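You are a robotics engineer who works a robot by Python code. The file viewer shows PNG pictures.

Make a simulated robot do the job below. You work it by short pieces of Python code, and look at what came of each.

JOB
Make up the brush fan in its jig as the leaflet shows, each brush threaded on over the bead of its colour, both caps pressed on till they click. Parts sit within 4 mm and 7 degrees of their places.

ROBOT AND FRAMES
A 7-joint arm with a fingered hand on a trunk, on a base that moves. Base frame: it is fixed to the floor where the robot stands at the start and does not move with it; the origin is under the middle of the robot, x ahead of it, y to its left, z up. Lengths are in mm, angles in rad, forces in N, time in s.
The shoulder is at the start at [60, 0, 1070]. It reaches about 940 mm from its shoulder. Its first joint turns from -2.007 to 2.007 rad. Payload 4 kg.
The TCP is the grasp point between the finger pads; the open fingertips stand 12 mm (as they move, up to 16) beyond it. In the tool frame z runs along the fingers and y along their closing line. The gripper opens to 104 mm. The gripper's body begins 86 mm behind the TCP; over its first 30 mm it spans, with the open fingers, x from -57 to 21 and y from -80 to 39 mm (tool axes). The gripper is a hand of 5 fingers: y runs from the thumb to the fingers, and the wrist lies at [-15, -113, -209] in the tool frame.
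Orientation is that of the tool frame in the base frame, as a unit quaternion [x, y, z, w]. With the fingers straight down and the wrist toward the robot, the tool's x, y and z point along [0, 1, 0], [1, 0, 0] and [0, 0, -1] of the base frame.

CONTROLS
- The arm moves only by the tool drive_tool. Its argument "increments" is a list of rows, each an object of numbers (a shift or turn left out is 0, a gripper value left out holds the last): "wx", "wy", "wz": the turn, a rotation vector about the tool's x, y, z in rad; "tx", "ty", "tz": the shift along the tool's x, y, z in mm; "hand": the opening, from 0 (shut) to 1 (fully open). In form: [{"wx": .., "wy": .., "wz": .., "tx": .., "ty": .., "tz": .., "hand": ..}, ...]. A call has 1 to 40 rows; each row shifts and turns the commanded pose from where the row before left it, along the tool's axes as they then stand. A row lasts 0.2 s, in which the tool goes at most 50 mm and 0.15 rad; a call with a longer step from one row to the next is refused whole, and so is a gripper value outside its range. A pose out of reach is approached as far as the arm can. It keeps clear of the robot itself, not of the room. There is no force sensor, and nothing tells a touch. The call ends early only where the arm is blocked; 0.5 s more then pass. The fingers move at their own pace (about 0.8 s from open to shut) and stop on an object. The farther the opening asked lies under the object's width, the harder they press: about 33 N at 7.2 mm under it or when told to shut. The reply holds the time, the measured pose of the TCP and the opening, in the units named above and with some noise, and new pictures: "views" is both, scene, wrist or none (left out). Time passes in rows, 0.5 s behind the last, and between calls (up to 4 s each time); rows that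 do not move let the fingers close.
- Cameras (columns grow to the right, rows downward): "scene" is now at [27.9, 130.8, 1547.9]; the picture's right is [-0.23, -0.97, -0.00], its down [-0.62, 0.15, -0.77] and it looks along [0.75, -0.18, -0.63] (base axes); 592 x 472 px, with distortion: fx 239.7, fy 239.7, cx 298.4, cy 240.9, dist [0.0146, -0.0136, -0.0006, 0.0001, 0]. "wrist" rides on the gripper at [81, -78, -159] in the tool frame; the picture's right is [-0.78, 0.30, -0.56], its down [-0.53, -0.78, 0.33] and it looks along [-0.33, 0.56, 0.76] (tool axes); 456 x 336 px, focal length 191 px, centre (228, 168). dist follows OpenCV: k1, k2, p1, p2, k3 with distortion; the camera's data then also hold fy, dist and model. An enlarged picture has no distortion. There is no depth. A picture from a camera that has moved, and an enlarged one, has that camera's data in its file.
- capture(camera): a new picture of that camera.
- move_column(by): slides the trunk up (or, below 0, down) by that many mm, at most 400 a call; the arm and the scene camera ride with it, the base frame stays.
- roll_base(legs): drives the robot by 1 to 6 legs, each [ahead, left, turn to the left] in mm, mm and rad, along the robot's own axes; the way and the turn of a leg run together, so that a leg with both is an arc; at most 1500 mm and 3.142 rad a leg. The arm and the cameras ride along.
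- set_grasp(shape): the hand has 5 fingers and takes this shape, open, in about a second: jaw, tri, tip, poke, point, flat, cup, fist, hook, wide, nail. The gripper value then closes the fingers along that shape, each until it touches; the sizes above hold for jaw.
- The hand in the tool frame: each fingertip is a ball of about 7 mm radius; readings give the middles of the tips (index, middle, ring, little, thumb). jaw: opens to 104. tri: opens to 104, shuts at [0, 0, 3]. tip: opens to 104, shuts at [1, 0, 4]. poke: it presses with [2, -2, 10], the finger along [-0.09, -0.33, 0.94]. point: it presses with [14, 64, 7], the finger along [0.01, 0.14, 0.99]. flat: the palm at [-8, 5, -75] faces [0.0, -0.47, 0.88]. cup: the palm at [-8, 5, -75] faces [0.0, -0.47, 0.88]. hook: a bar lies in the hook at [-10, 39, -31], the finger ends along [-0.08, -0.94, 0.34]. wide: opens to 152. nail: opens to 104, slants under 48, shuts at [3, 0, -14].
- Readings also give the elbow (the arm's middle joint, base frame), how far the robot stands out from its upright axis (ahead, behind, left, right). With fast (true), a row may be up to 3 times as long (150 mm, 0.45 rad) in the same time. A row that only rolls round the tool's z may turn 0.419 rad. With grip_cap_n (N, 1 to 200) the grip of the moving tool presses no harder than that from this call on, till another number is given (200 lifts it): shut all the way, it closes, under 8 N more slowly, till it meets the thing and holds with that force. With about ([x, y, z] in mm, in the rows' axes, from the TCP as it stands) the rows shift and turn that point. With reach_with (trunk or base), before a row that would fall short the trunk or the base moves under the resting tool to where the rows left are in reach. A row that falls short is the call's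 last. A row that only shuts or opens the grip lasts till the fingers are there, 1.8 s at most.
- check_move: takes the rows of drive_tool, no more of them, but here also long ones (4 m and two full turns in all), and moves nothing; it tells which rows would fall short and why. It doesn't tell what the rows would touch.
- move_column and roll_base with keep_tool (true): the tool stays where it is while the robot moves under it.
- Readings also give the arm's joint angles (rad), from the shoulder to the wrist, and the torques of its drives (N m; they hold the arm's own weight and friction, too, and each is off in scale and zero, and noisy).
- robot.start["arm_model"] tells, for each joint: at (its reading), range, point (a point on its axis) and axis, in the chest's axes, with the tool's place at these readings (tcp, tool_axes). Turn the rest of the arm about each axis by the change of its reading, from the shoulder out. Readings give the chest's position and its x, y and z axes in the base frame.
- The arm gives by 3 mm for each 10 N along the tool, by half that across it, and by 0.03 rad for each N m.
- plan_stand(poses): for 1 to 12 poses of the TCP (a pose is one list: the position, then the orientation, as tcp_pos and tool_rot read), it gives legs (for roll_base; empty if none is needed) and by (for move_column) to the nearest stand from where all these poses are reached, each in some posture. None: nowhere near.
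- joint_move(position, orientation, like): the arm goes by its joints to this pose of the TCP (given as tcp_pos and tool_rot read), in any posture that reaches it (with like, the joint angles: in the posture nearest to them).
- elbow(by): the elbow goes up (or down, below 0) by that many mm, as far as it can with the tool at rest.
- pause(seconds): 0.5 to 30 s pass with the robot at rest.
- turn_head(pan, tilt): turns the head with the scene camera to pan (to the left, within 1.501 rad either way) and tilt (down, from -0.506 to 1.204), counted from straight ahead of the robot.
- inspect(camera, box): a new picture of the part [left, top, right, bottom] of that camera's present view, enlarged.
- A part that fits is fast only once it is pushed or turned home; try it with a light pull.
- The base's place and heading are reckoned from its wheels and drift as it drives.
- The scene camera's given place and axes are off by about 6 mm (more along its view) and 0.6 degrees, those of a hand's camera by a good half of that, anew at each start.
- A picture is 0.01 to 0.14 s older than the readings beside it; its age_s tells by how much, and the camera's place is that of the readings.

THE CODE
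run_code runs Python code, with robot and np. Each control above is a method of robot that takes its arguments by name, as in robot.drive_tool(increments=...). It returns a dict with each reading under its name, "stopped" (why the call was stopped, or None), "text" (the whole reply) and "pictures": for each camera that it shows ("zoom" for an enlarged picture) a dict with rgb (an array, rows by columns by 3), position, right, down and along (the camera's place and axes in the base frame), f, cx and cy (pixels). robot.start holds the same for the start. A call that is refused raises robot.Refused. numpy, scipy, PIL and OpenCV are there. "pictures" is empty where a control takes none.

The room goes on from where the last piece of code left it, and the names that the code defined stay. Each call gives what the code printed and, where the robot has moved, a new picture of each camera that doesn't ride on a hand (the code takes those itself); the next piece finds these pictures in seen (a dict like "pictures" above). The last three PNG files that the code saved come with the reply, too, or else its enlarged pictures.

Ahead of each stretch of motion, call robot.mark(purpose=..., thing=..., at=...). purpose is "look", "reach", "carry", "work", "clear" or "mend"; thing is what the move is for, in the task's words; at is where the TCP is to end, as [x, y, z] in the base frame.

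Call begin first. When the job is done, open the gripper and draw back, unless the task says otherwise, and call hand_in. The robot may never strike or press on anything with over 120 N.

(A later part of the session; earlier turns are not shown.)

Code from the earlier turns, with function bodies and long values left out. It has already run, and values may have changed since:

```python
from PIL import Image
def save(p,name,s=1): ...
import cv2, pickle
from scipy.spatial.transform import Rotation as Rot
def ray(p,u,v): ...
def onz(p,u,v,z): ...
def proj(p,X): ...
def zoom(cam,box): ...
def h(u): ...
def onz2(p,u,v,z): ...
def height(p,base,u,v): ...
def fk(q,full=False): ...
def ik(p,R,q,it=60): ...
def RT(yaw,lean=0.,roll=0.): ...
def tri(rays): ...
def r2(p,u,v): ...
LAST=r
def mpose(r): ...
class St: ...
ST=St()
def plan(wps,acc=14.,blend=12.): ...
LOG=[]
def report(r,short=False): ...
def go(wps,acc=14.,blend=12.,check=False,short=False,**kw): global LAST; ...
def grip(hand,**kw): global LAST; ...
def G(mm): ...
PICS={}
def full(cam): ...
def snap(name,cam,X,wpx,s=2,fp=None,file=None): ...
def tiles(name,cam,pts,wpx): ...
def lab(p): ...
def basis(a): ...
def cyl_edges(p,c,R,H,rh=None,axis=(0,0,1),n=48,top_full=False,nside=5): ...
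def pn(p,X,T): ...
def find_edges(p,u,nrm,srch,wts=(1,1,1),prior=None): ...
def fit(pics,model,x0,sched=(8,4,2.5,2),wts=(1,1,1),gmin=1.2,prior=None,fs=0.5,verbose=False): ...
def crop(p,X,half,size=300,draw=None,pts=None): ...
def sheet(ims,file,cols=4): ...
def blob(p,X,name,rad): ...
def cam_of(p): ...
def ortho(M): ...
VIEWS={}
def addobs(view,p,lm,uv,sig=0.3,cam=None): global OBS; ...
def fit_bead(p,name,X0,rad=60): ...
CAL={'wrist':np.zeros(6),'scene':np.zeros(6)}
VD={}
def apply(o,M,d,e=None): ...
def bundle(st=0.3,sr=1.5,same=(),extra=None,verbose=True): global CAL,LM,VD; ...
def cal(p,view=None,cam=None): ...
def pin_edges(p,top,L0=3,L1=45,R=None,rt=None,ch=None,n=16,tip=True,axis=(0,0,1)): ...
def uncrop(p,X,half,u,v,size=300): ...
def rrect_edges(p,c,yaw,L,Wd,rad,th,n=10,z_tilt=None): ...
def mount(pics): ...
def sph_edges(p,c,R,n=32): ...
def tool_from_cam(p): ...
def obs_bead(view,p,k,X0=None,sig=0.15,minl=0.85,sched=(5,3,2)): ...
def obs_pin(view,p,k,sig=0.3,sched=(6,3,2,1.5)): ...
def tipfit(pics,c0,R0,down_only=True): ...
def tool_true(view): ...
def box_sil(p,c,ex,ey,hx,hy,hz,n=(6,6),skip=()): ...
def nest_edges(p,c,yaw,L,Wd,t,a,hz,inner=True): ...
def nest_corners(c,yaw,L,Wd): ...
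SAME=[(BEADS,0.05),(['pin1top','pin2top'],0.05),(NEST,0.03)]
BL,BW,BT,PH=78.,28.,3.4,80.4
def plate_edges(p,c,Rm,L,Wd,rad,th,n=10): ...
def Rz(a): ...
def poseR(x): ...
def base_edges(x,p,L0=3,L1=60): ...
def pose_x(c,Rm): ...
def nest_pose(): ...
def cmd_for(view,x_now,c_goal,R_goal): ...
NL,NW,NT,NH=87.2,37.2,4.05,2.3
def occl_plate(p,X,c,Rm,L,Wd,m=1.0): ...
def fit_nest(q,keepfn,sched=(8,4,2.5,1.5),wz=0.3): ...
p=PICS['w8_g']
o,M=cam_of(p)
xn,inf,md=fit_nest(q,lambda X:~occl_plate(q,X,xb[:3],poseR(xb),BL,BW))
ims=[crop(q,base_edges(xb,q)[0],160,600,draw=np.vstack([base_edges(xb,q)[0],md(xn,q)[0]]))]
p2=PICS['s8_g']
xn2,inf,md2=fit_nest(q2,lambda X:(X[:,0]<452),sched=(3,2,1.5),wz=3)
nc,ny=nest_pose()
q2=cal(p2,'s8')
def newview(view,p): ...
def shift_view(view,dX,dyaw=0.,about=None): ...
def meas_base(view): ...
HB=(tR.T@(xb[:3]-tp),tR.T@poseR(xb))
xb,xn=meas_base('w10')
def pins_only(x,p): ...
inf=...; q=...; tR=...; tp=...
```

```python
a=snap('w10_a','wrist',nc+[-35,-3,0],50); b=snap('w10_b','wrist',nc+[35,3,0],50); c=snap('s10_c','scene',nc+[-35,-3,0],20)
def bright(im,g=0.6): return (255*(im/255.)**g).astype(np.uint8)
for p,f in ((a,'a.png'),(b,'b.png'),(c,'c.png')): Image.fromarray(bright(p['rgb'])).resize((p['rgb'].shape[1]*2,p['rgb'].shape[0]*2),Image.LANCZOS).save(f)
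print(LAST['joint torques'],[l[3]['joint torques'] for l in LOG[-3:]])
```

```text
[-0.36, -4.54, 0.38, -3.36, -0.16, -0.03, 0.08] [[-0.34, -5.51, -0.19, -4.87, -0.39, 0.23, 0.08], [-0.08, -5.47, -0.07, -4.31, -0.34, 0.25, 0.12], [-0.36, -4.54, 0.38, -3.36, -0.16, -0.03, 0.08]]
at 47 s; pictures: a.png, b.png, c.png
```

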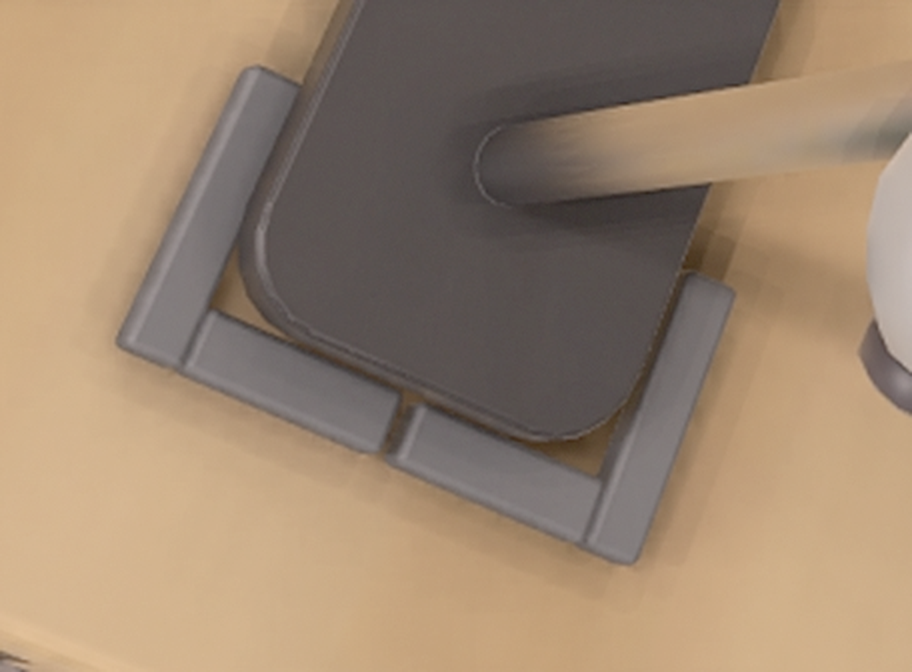

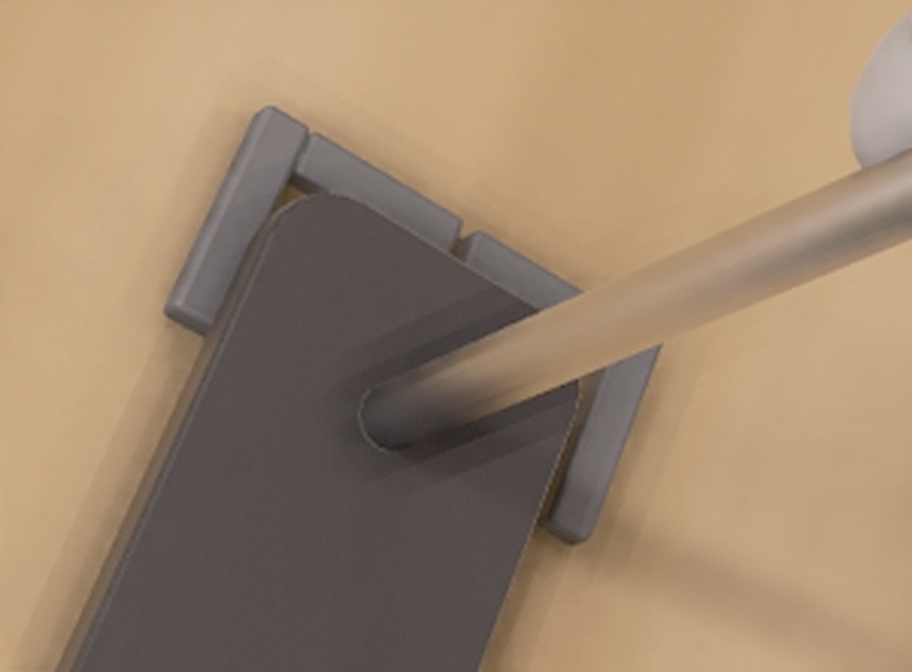

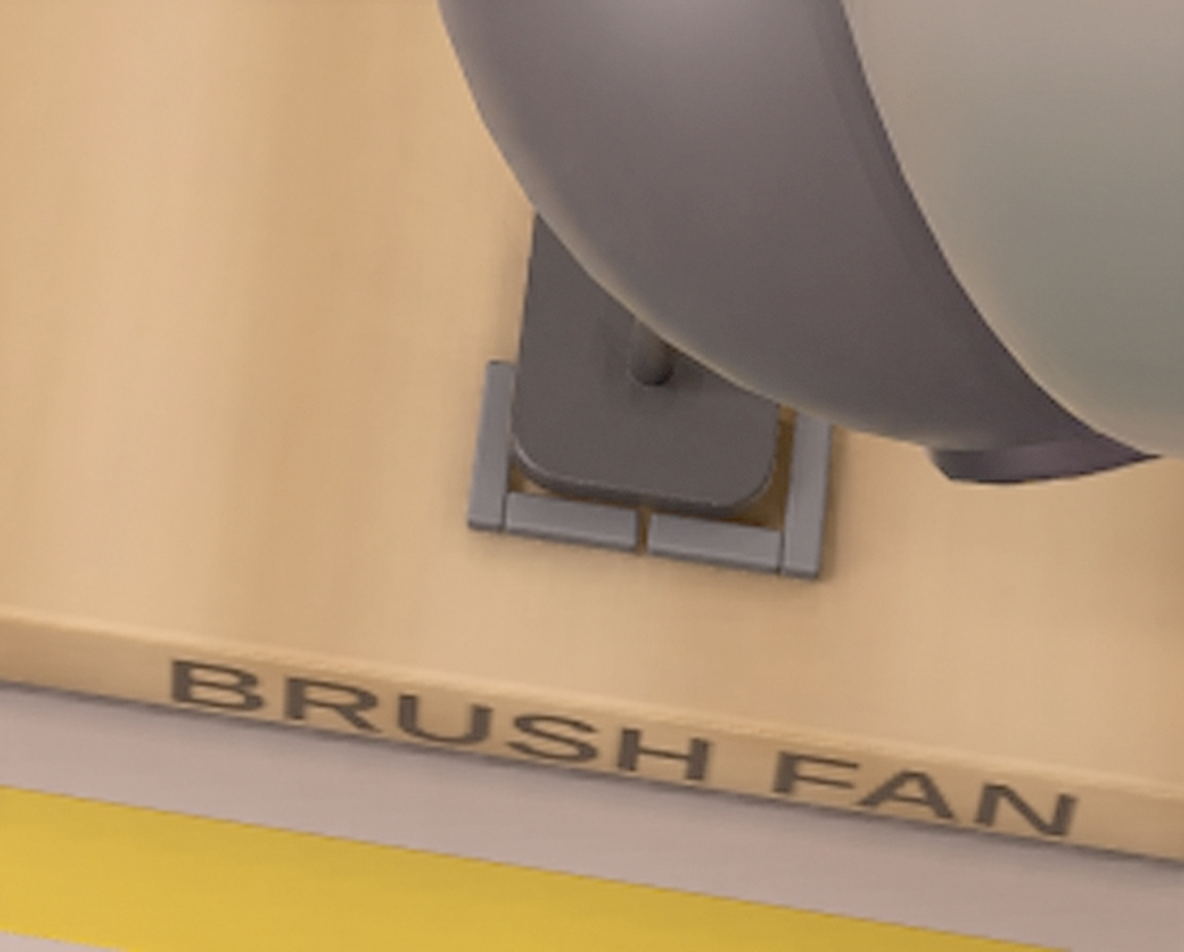

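```python
robot.mark(purpose='mend',thing='base with two pins',at=[487,-219,912])
go([dict(p=ST.p+[0,0,3.2],v=3),dict(p=ST.p+[0.2,-1.3,3.4],v=2)],acc=3,blend=0)
def ends(view):
    a=snap(view+'_a','wrist',nc+[-35,-3,0],50); b=snap(view+'_b','wrist',nc+[35,3,0],50); c=snap('s'+view[1:]+'_c','scene',nc+[-35,-3,0],20)
    sheet([bright(cv2.resize(p['rgb'],(570,420),interpolation=cv2.INTER_CUBIC)) for p in (a,b,c)],'b.png',3)
xb,xn=meas_base('w11'); ends('w11')
```

```text
t 48.7 tcp [ 487.4 -217.7  914.8] err [-0.33  3.16  1.8 ] rot err(mrad) [ 1. -1.  6.] gap 49.3 stopped None
   tips [0.5, 29.4, 2.0] [0.2, -36.5, 3.3] q [-0.447, 0.192, 0.307, 2.361, -1.47, 0.433, 1.986] chest [123.5, -422.3, 1069.8]
base [ 483.26 -217.17  842.58] [ 6.08  1.22 -0.35] 130 141 nest [ 483.62 -217.54  841.19] 6.2540378737664994 46 46 rel [-0.36  0.37  1.38] in hand [ 3.28 -2.12 71.91]
at 49 s; pictures: scene, a.png, b.png
```

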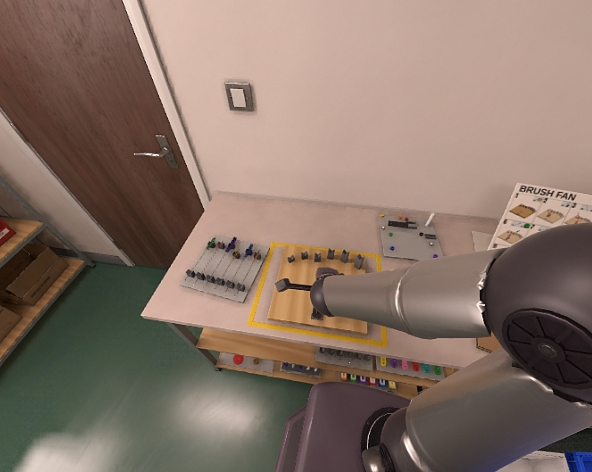

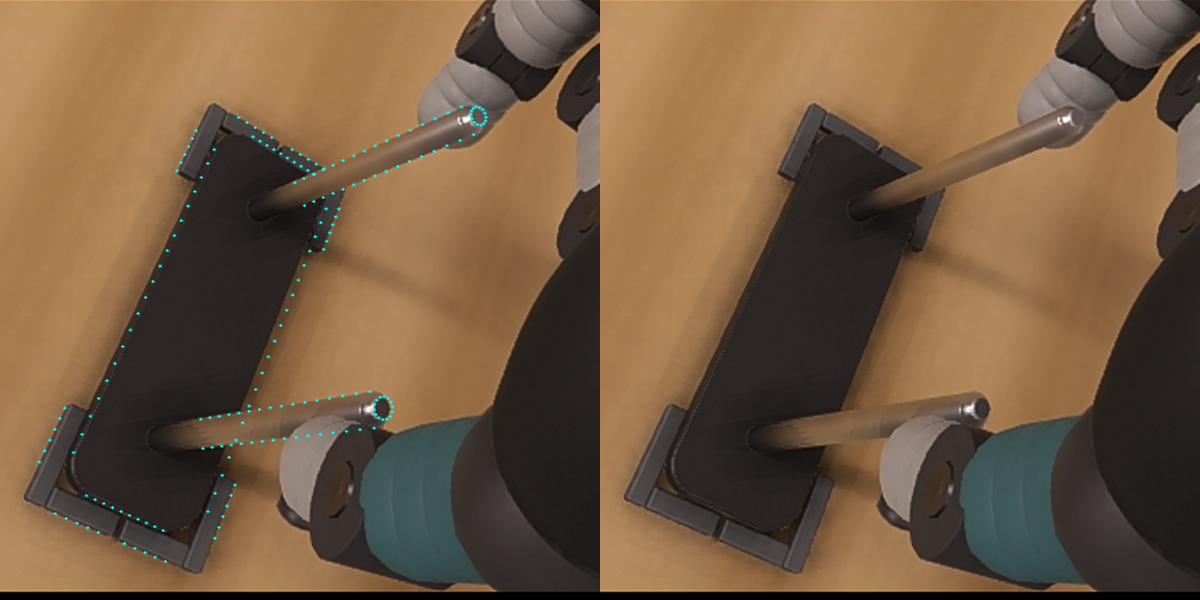

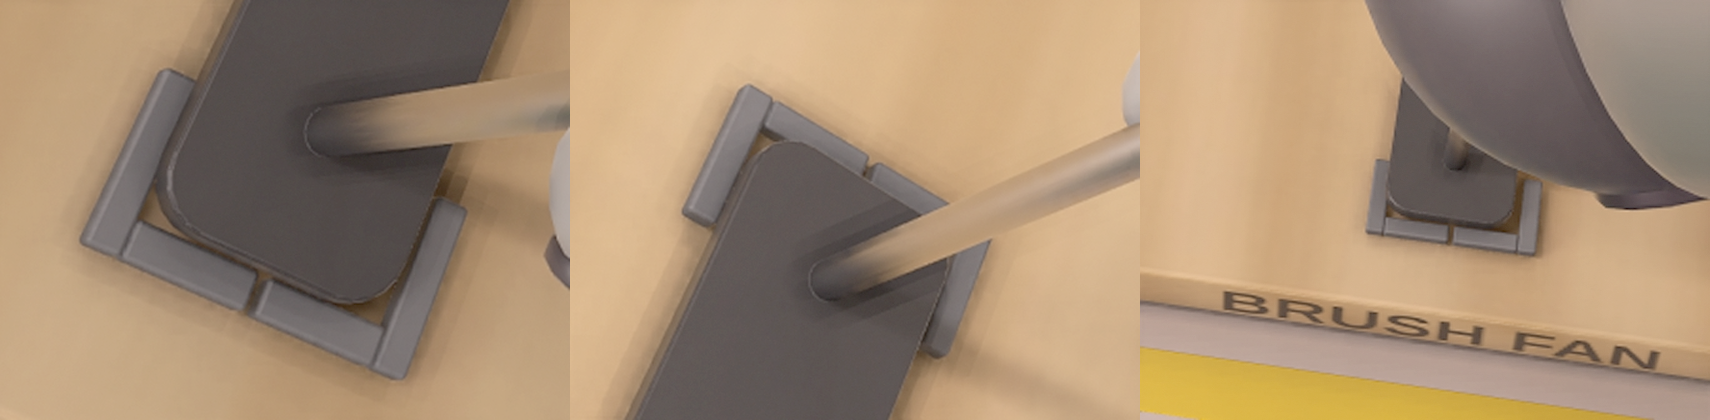

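```python
robot.mark(purpose='carry',thing='base with two pins',at=[487,-219,911])
go([dict(p=ST.p+[0.1,-0.7,-0.2],v=2),dict(p=ST.p+[0.1,-0.8,-3.5],v=2)],acc=3,blend=0)
print(LAST['joint torques'])
xb,xn=meas_base('w12'); ends('w12')
```

```text
t 49.8 tcp [ 485.4 -220.2  913. ] err [-2.43  1.46  3.5 ] rot err(mrad) [ 2. -4.  6.] gap 49.5 stopped None
   tips [0.5, 29.4, 2.0] [-0.7, -35.2, 3.0] q [-0.45, 0.199, 0.305, 2.365, -1.496, 0.433, 2.014] chest [123.5, -422.6, 1069.9]
[-0.88, -4.3, 0.65, -3.29, -0.1, -0.06, 0.09]
base [ 483.2  -217.18  841.31] [ 5.05  0.41 -0.13] 126 133 nest [ 484.1  -216.64  841.09] 6.278369503116021 48 48 rel [-0.9  -0.54  0.22] in hand [ 3.31 -2.76 71.02]
at 50 s; pictures: scene, a.png, b.png
```

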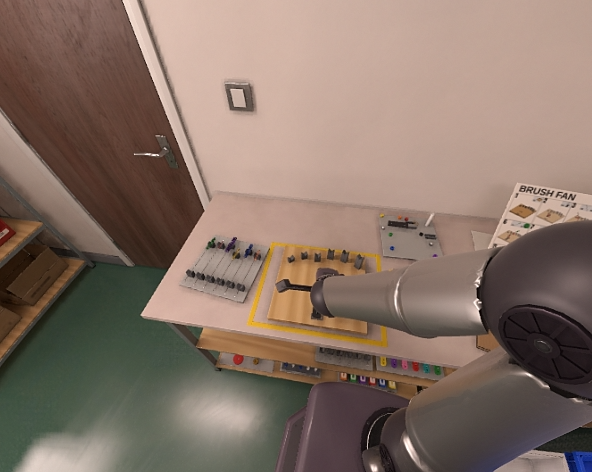

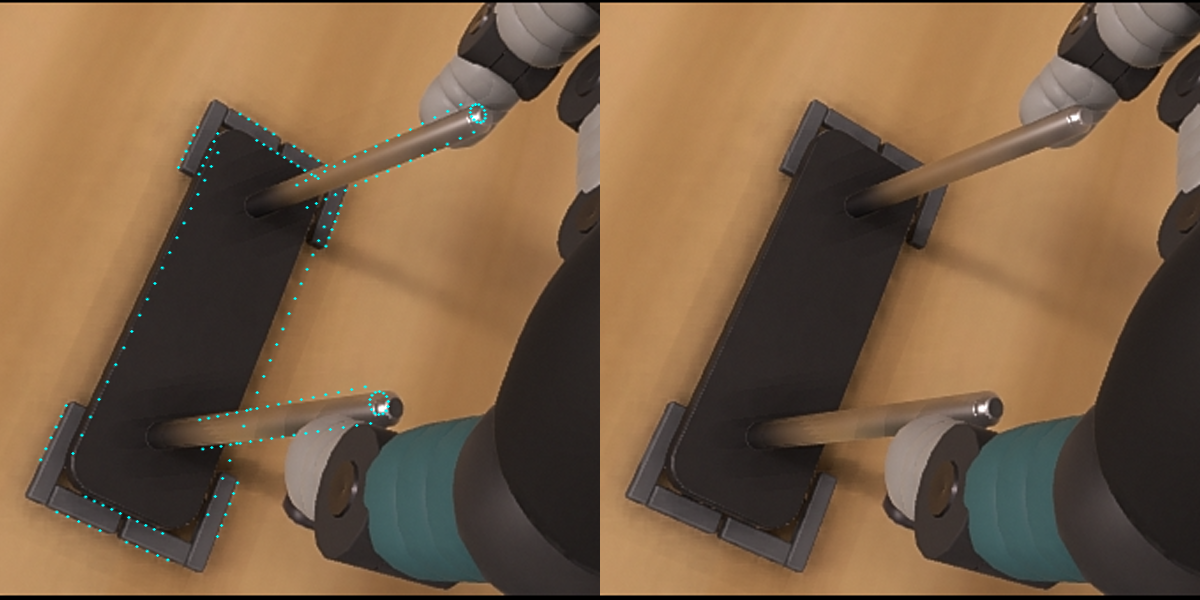

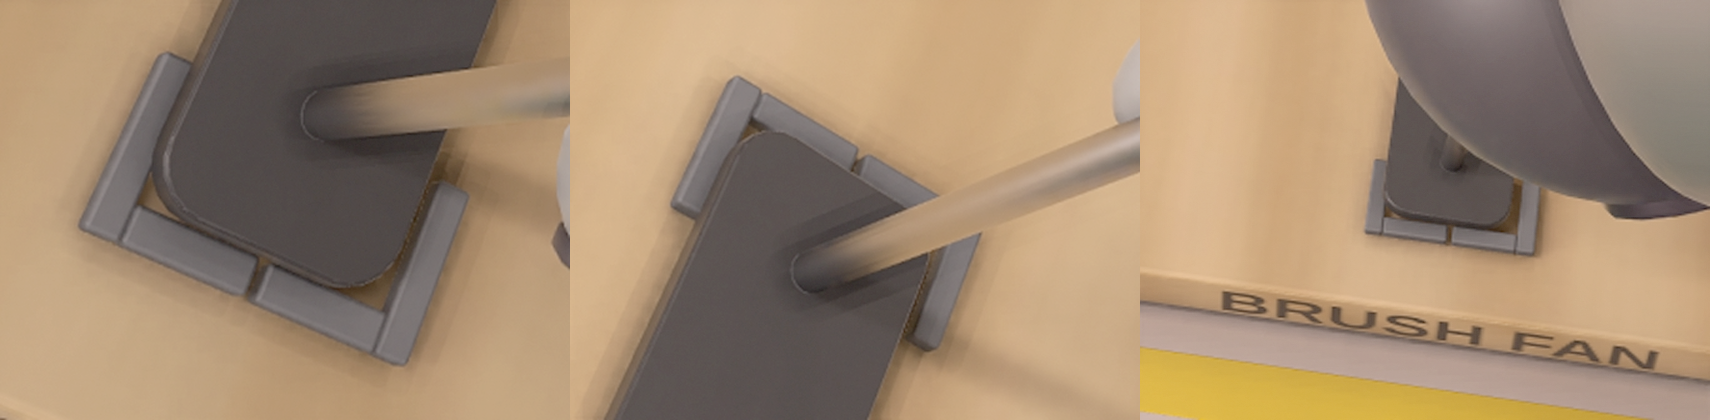

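```python
def base_edges2(x,p):
    Rm=poseR(x); c=np.array(x[:3]); ex,ey,ez=Rm.T; Xs=[];Ts=[]
    t=np.linspace(-20,20,16)
    Xs+=[c+ey*BW/2+np.outer(t,ex),c-ey*BW/2+ez*BT+np.outer(t,ex)]; Ts+=[np.tile(ex,(16,1))]*2
    for s in (1,-1):
        a,b=pin_edges(p,c+Rm@[25*s,0,PH],L0=3,L1=55 if s>0 else 68,axis=ez); Xs.append(a);Ts.append(b)
        f=c+Rm@[25*s,0,BT]; d=np.array(p['position'])-f; ph=np.arctan2(d@ey,d@ex); t2=ph+np.linspace(-1.3,1.3,9)
        Xs.append(f+2.5*(np.outer(np.cos(t2),ex)+np.outer(np.sin(t2),ey))); Ts.append(np.outer(-np.sin(t2),ex)+np.outer(np.cos(t2),ey))
    return np.vstack(Xs),np.vstack(Ts)
def nest_outer(x,p):
    X,T=nest_edges(p,x[:3],x[3],NL,NW,NT,18,NH,inner=False); return X,T
def meas_base2(view,hb,tilt0=None):
    q=cal(PICS[view+'_g'],view); tp,tR=tool_true(view); best=None
    for tl in (0,1.5,3,4.5):
        Rt=Rot.from_rotvec([0,np.radians(tl),0]).as_matrix()
        x0=pose_x(tp+tR@(Rt@(hb[0]-[0,0,3])+[0,0,3]),tR@Rt@hb[1])
        x,inf=fit([q],base_edges2,x0,sched=(4,2.5,1.5),gmin=0.5)
        sc=sum((o[2]>0.3).sum() for o in inf['obs'])-inf['n']+inf['inl']-50*inf['med']
        if best is None or sc>best[0]: best=(sc,x,inf)
    _,xb,inf=best
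    c,y=nest_pose(); X,T=nest_outer(np.r_[c,y],q); k=~occl_plate(q,X,xb[:3],poseR(xb),BL,BW,1.0)
    md=lambda x,p:[a[k] for a in nest_outer(x,p)]
    xn,inf2=fit([q],md,np.r_[c,y],sched=(8,4,2,1.5),prior=lambda x:np.r_[(x[2]-c[2])*0.3])
    Rn=Rz(xn[3]); cs=[Rn.T@(xb[:3]+poseR(xb)@[sx*39,sy*14,0]-xn[:3])-[sx*39,sy*14,0] for sx in (1,-1) for sy in (1,-1)]
    print(view,'rel',Rn.T@(xb[:3]-xn[:3]),'ang',np.degrees(xb[3]-xn[3]).round(2),np.degrees(xb[4:]),round(inf['med'],2),inf['inl'],inf['n'],inf2['inl'],inf2['n'],'corner z',np.array(cs)[:,2],'tool',Rn.T@(tp-xn[:3]),'cmd',PICS[view+'_g']['cmd'][0])
    return xb,xn,crop(q,base_edges(xb,q)[0],170,500,draw=np.vstack([base_edges2(xb,q)[0],md(xn,q)[0]]))
ims=[meas_base2(v,HB)[2] for v in ('w8','w9','w10','w11','w12')]
sheet(ims[2:],'a.png',3)
```

```text
w8 rel [ 0.14 -0.06 11.48] ang -0.19 [-0.32 -0.61] 0.25 136 137 24 24 corner z [11.77 11.96 10.99 11.18] tool [ 1.72 -1.19 84.11] cmd [ 487.63 -219.61  923.  ]
w9 rel [-0.2   0.97  0.38] ang 0.39 [ 0.38 -0.04] 0.22 134 140 44 44 corner z [0.53 0.35 0.42 0.24] tool [ 1.4  -0.4  73.71] cmd [ 487.43 -219.26  913.2 ]
w10 rel [ 0.01  1.07 -0.94] ang 0.73 [1.77 0.01] 0.16 132 136 44 44 corner z [-0.36 -1.22 -0.65 -1.51] tool [ 1.6  -1.41 72.18] cmd [ 487.53 -219.56  909.6 ]
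w11 rel [ 0.46 -0.23  1.46] ang 0.01 [ 0.88 -0.98] 0.22 137 138 45 45 corner z [2.37 1.99 0.92 0.54] tool [ 1.56 -2.72 73.32] cmd [ 487.73 -220.86  913.  ]
w12 rel [-0.02  1.33 -1.4 ] ang 0.58 [3.55 0.13] 0.15 135 137 45 45 corner z [-0.33 -2.06 -0.73 -2.46] tool [ 1.4  -3.7  71.28] cmd [ 487.83 -221.66  909.5 ]
at 50 s; pictures: a.png
```

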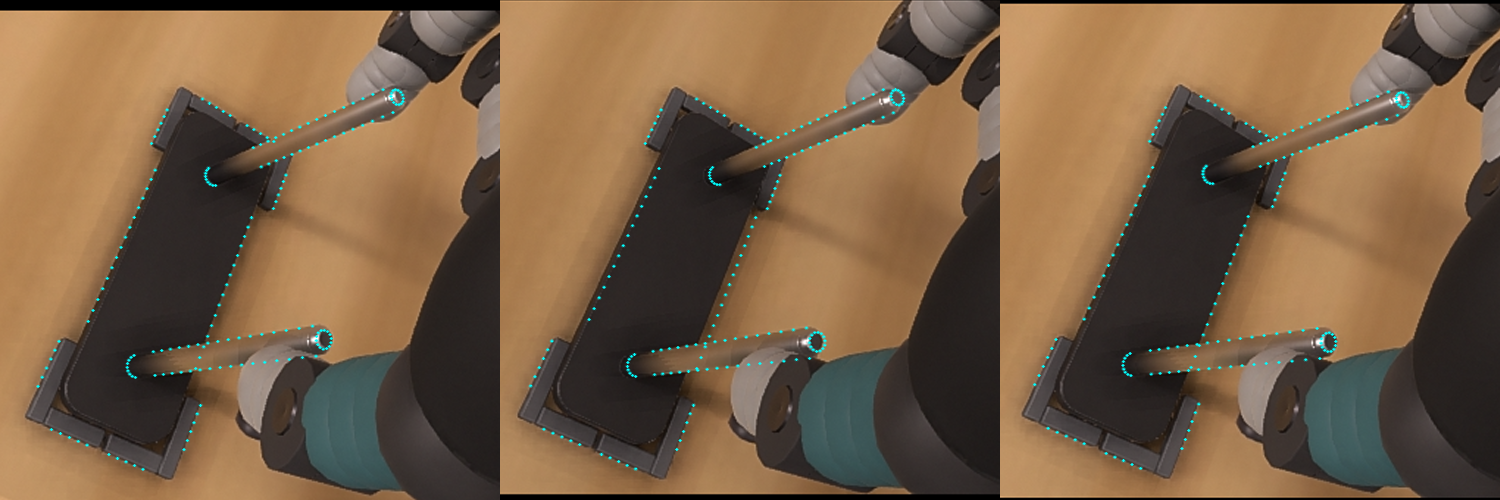

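```python
robot.mark(purpose='mend',thing='base with two pins',at=[487,-220,916])
go(dict(p=ST.p+[0,0,5.5],v=3),acc=3)
p=snap('w13_g','wrist',nc+[0,0,25],130); newview('w13',p)
xb,xn,im=meas_base2('w13',HB); sheet([im],'a.png',1); ends('w13')
```

```text
t 50.7 tcp [ 486.2 -218.8  916. ] err [-1.63  2.86  1.  ] rot err(mrad) [ 0. -3.  6.] gap 49.5 stopped None
   tips [0.5, 29.4, 2.0] [-0.1, -35.8, 2.9] q [-0.449, 0.19, 0.309, 2.361, -1.464, 0.435, 1.984] chest [123.5, -422.2, 1069.7]
w13 rel [-0.28  1.18  1.46] ang -0.75 [ 1.53 -0.76] 0.2 138 139 45 45 corner z [2.43 1.72 1.2  0.49] tool [ 0.82 -2.39 73.81] cmd [ 487.83 -221.66  915.  ]
at 51 s; pictures: scene, a.png, b.png
```

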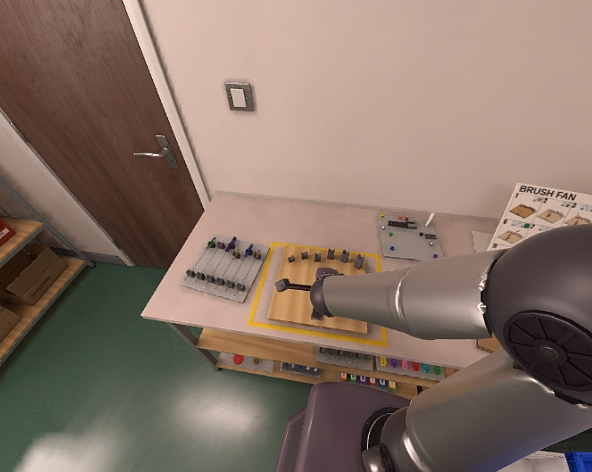

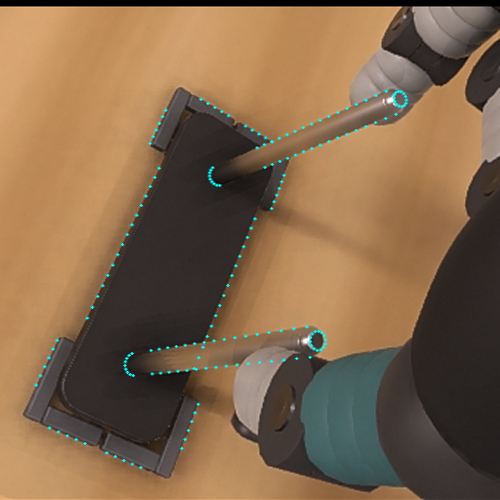

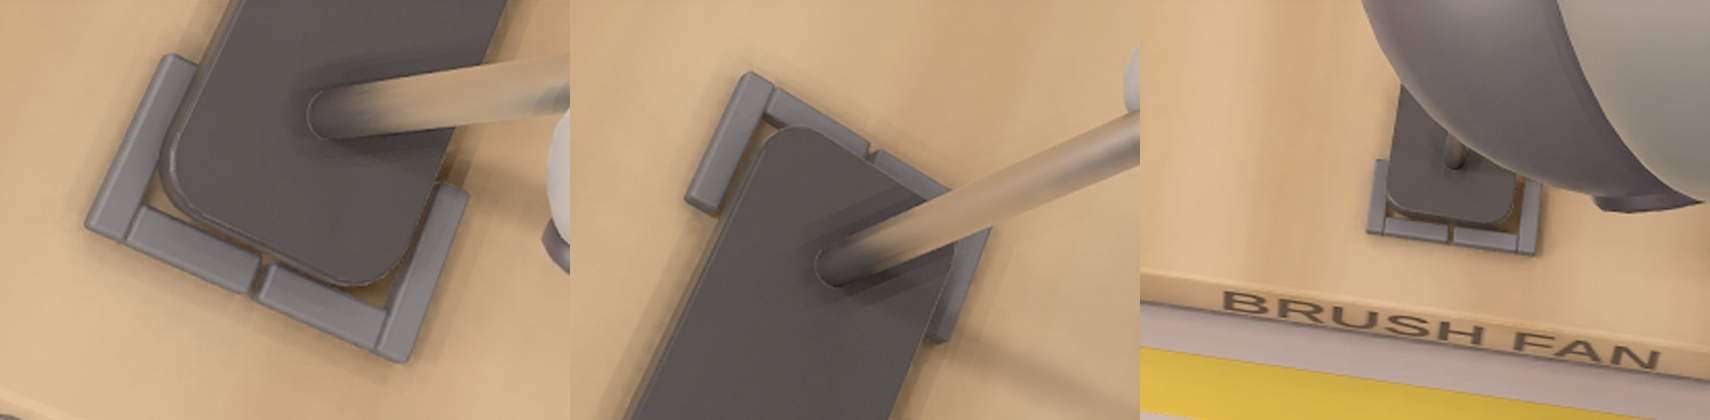

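```python
go([dict(p=ST.p+[0,0,1.0],v=2),dict(p=ST.p+[0.4,-1.5,1.0],R=Rz(np.radians(0.7))@ST.R,v=2)],acc=3,blend=0)
p=snap('w14_g','wrist',nc+[0,0,25],130); newview('w14',p)
xb,xn,im=meas_base2('w14',HB); sheet([im],'a.png',1); ends('w14')
```

```text
t 51.9 tcp [ 487.  -221.   918.8] err [-1.23  2.16  2.8 ] rot err(mrad) [ 0. -3. -0.] gap 49.5 stopped None
   tips [0.5, 29.4, 2.0] [-0.1, -35.8, 2.9] q [-0.442, 0.178, 0.307, 2.365, -1.454, 0.424, 1.958] chest [123.5, -422.3, 1069.8]
w14 rel [-0.3  -2.25  3.74] ang -0.34 [ 0.57 -0.54] 0.21 138 140 40 40 corner z [4.27 4.02 3.46 3.21] tool [ 1.2  -4.69 76.26] cmd [ 488.23 -223.16  916.  ]
at 52 s; pictures: scene, a.png, b.png
```

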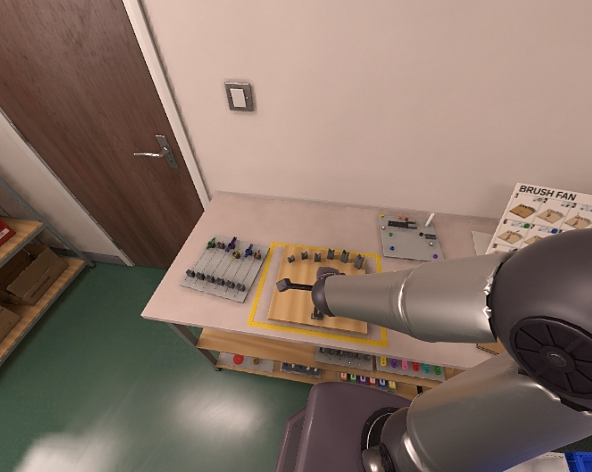

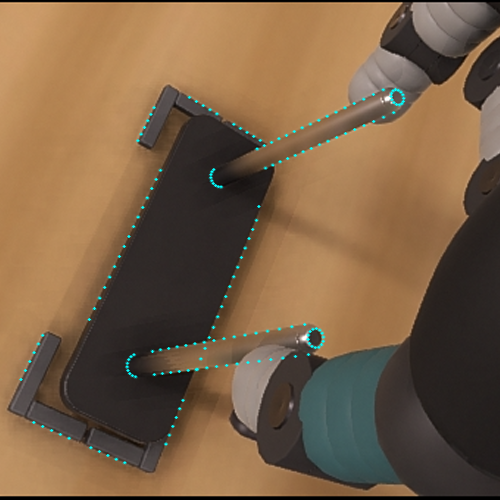

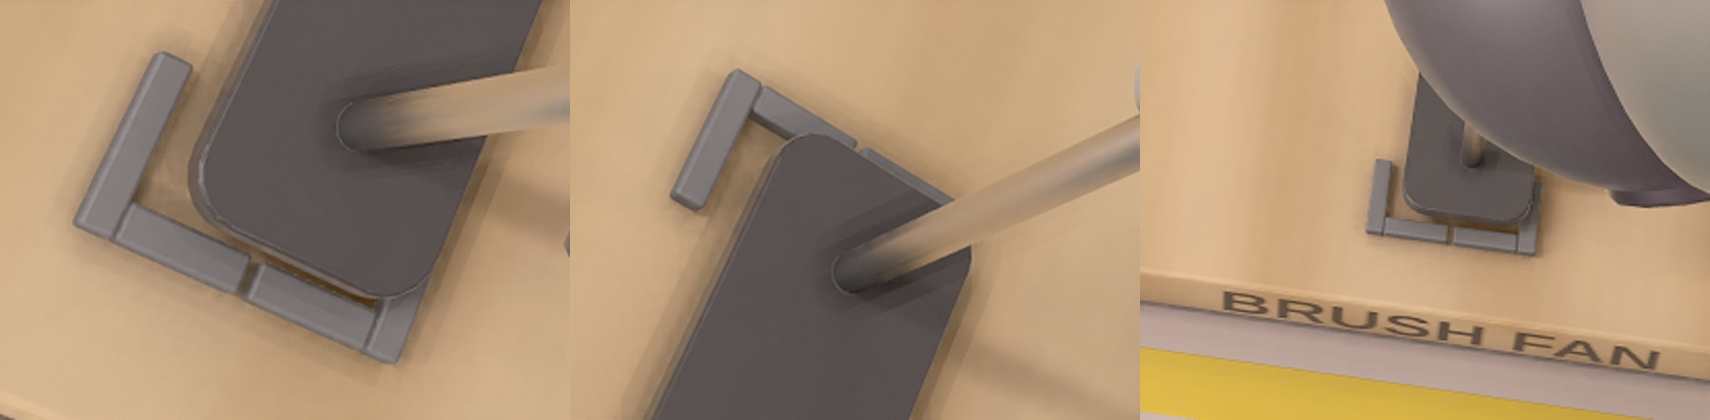

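```python
robot.mark(purpose='carry',thing='base with two pins',at=[487,-219,911])
go(dict(p=ST.p+[0.1,1.9,-1.7],R=Rz(np.radians(0.2))@ST.R,v=1.5),acc=2)
p=snap('w15_g','wrist',nc+[0,0,25],130); newview('w15',p)
xb,xn,im=meas_base2('w15',HB); sheet([im],'a.png',1); ends('w15')
```

```text
t 52.8 tcp [ 486.4 -219.2  915.1] err [-1.93  2.06  0.8 ] rot err(mrad) [-4. -2.  0.] gap 48.7 stopped None
   tips [0.1, 29.3, 4.3] [-0.1, -34.8, 2.9] q [-0.445, 0.188, 0.305, 2.363, -1.471, 0.426, 1.976] chest [123.6, -422.3, 1069.8]
w15 rel [-1.19 -0.98  2.73] ang -0.27 [0.16 0.74] 0.19 137 139 45 45 corner z [2.29 2.18 3.27 3.16] tool [ 1.65 -3.26 74.19] cmd [ 488.33 -221.26  914.3 ]
at 53 s; pictures: scene, a.png, b.png
```

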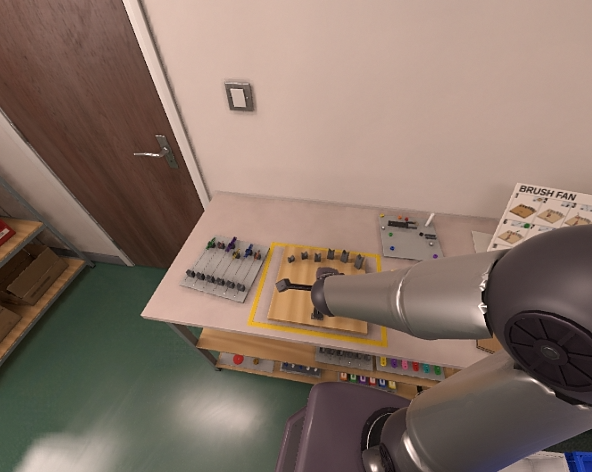

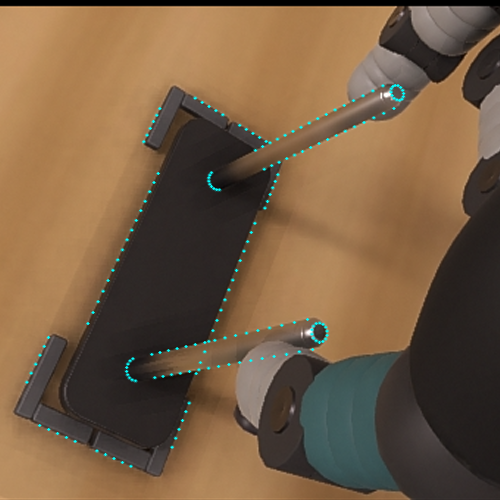

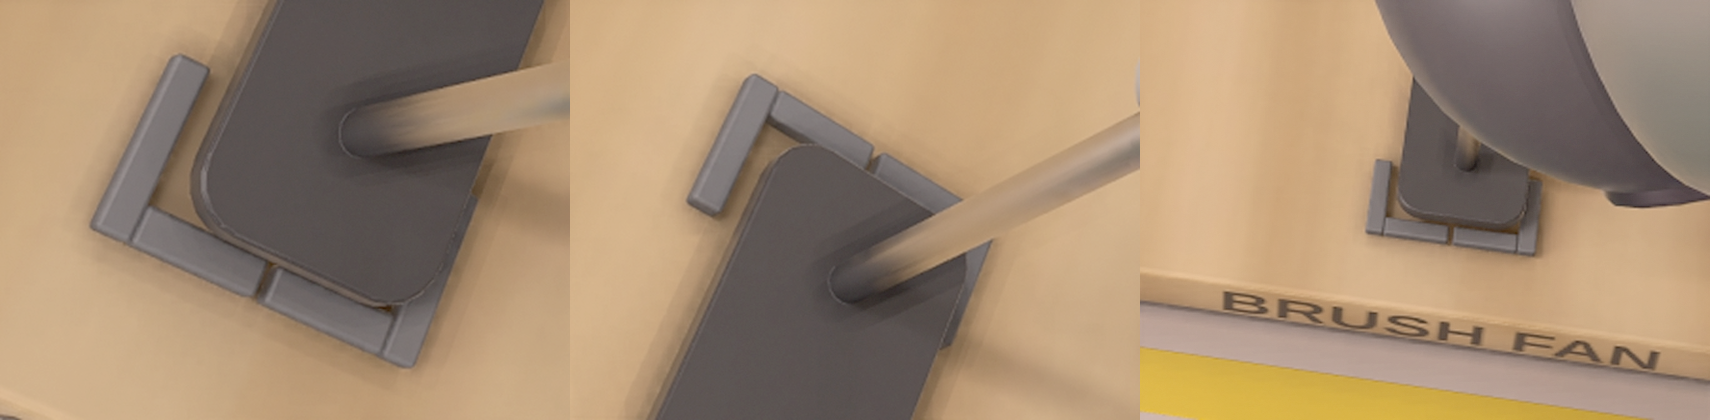

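```python
n=16
for it in range(3):
    rel=xb[:3]-xn[:3]; ok=np.abs(Rz(xn[3]).T@rel)[:2].max()<0.5
    dz=-min(1.8,max(rel[2]-0.9,0)) if not ok else -(min(rel[2],3)+1.2)
    go(dict(p=ST.p+[-rel[0]*0.9,-rel[1]*0.9,dz],R=Rz((xn[3]-xb[3])*0.6)@ST.R,v=1.5),acc=2,short=True)
    v='w%d'%n; n+=1; p=snap(v+'_g','wrist',nc+[0,0,25],130); newview(v,p)
    xb,xn,im=meas_base2(v,HB); print(LAST['joint torques'],LAST['fingertips'][0],LAST['fingertips'][4])
    if ok: break
sheet([im],'a.png',1); ends(v)
```

```text
t 53.5 tcp [ 488.  -217.8  914.8] err [-1.29  2.47  2.3 ] rot err(mrad) [-1. -1.  5.] gap 48.5 stopped None
w16 rel [ 0.34 -2.51  1.38] ang 0.42 [-1.96  0.02] 0.21 139 140 28 28 corner z [0.73 1.68 1.07 2.02] tool [ 2.54 -2.03 72.79] cmd [ 489.29 -220.27  912.5 ]
[-0.31, -5.44, -0.12, -4.49, -0.29, 0.32, 0.08] [0.1, 29.3, 4.3] [-0.1, -34.8, 2.9]
t 54.3 tcp [ 487.2 -215.7  913.6] err [-1.54  2.36  1.57] rot err(mrad) [-4. -2.  3.] gap 48.5 stopped None
w17 rel [-2.61  0.56  2.  ] ang -1.0 [-2.05  1.24] 0.27 104 110 45 45 corner z [0.56 1.5  2.5  3.44] tool [ 2.13 -0.03 72.46] cmd [ 488.74 -218.06  912.03]
[-0.29, -5.63, 0.46, -4.56, -0.13, 0.43, 0.1] [0.1, 29.3, 4.3] [-1.7, -34.6, 2.4]
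t 55.2 tcp [ 488.6 -216.7  913.5] err [-2.54  1.6   2.57] rot err(mrad) [ 7. -1.  4.] gap 48.1 stopped None
w18 rel [ 1.1  -0.58 -0.63] ang 0.2 [-1.28  0.39] 0.32 94 101 45 45 corner z [-1.29 -0.69 -0.57  0.04] tool [ 4.35 -0.72 71.81] cmd [ 491.14 -218.3   910.93]
[1.44, -5.01, -1.1, -4.38, -0.37, 0.52, 0.06] [0.0, 28.1, 3.7] [-0.7, -35.6, 1.0]
at 55 s; pictures: scene, a.png, b.png
```

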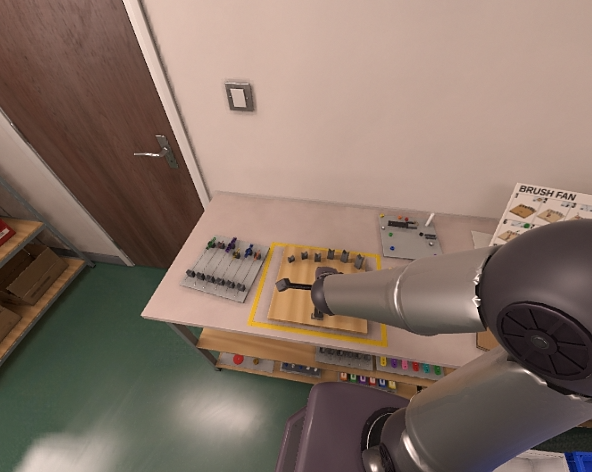

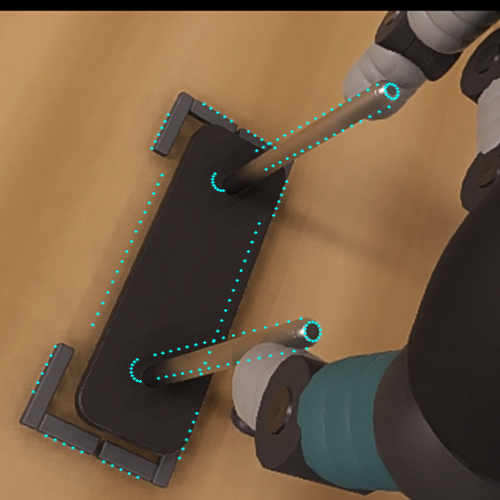

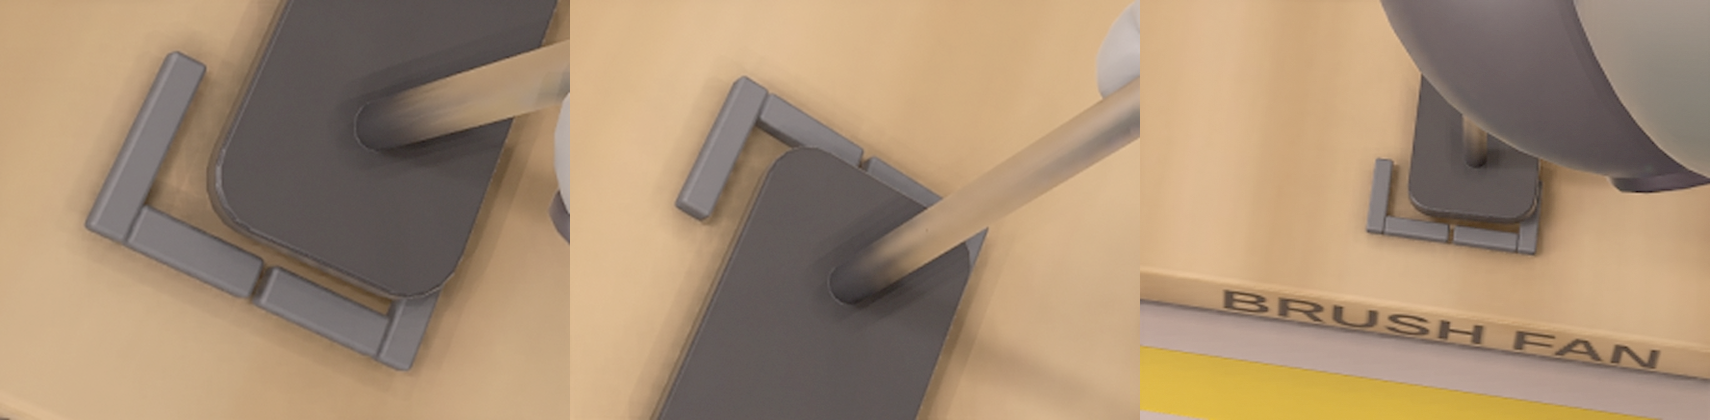

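```python
robot.mark(purpose='mend',thing='base with two pins',at=[487,-218,921])
go([dict(p=[490.5,-218.3,917],v=3),dict(p=[487.6,-219.8,920],v=3)],acc=3,blend=1)
p=snap('w19_g','wrist',nc+[0,0,25],130); newview('w19',p); ends('w19')
save(PICS['w19_g'],'a.png',2); Image.fromarray(bright(PICS['s19_c']['rgb'])).resize((1184,952),Image.LANCZOS).save('c.png')
```

```text
t 57.7 tcp [ 486.6 -218.7  920.5] err [-1.   1.1  0.5] rot err(mrad) [ 7. -1.  2.] gap 48.2 stopped None
   tips [0.0, 28.1, 3.7] [-0.7, -35.6, 1.0] q [-0.438, 0.173, 0.309, 2.358, -1.433, 0.414, 1.93] chest [123.5, -422.3, 1069.8]
at 58 s; pictures: scene, b.png, a.png, c.png
```

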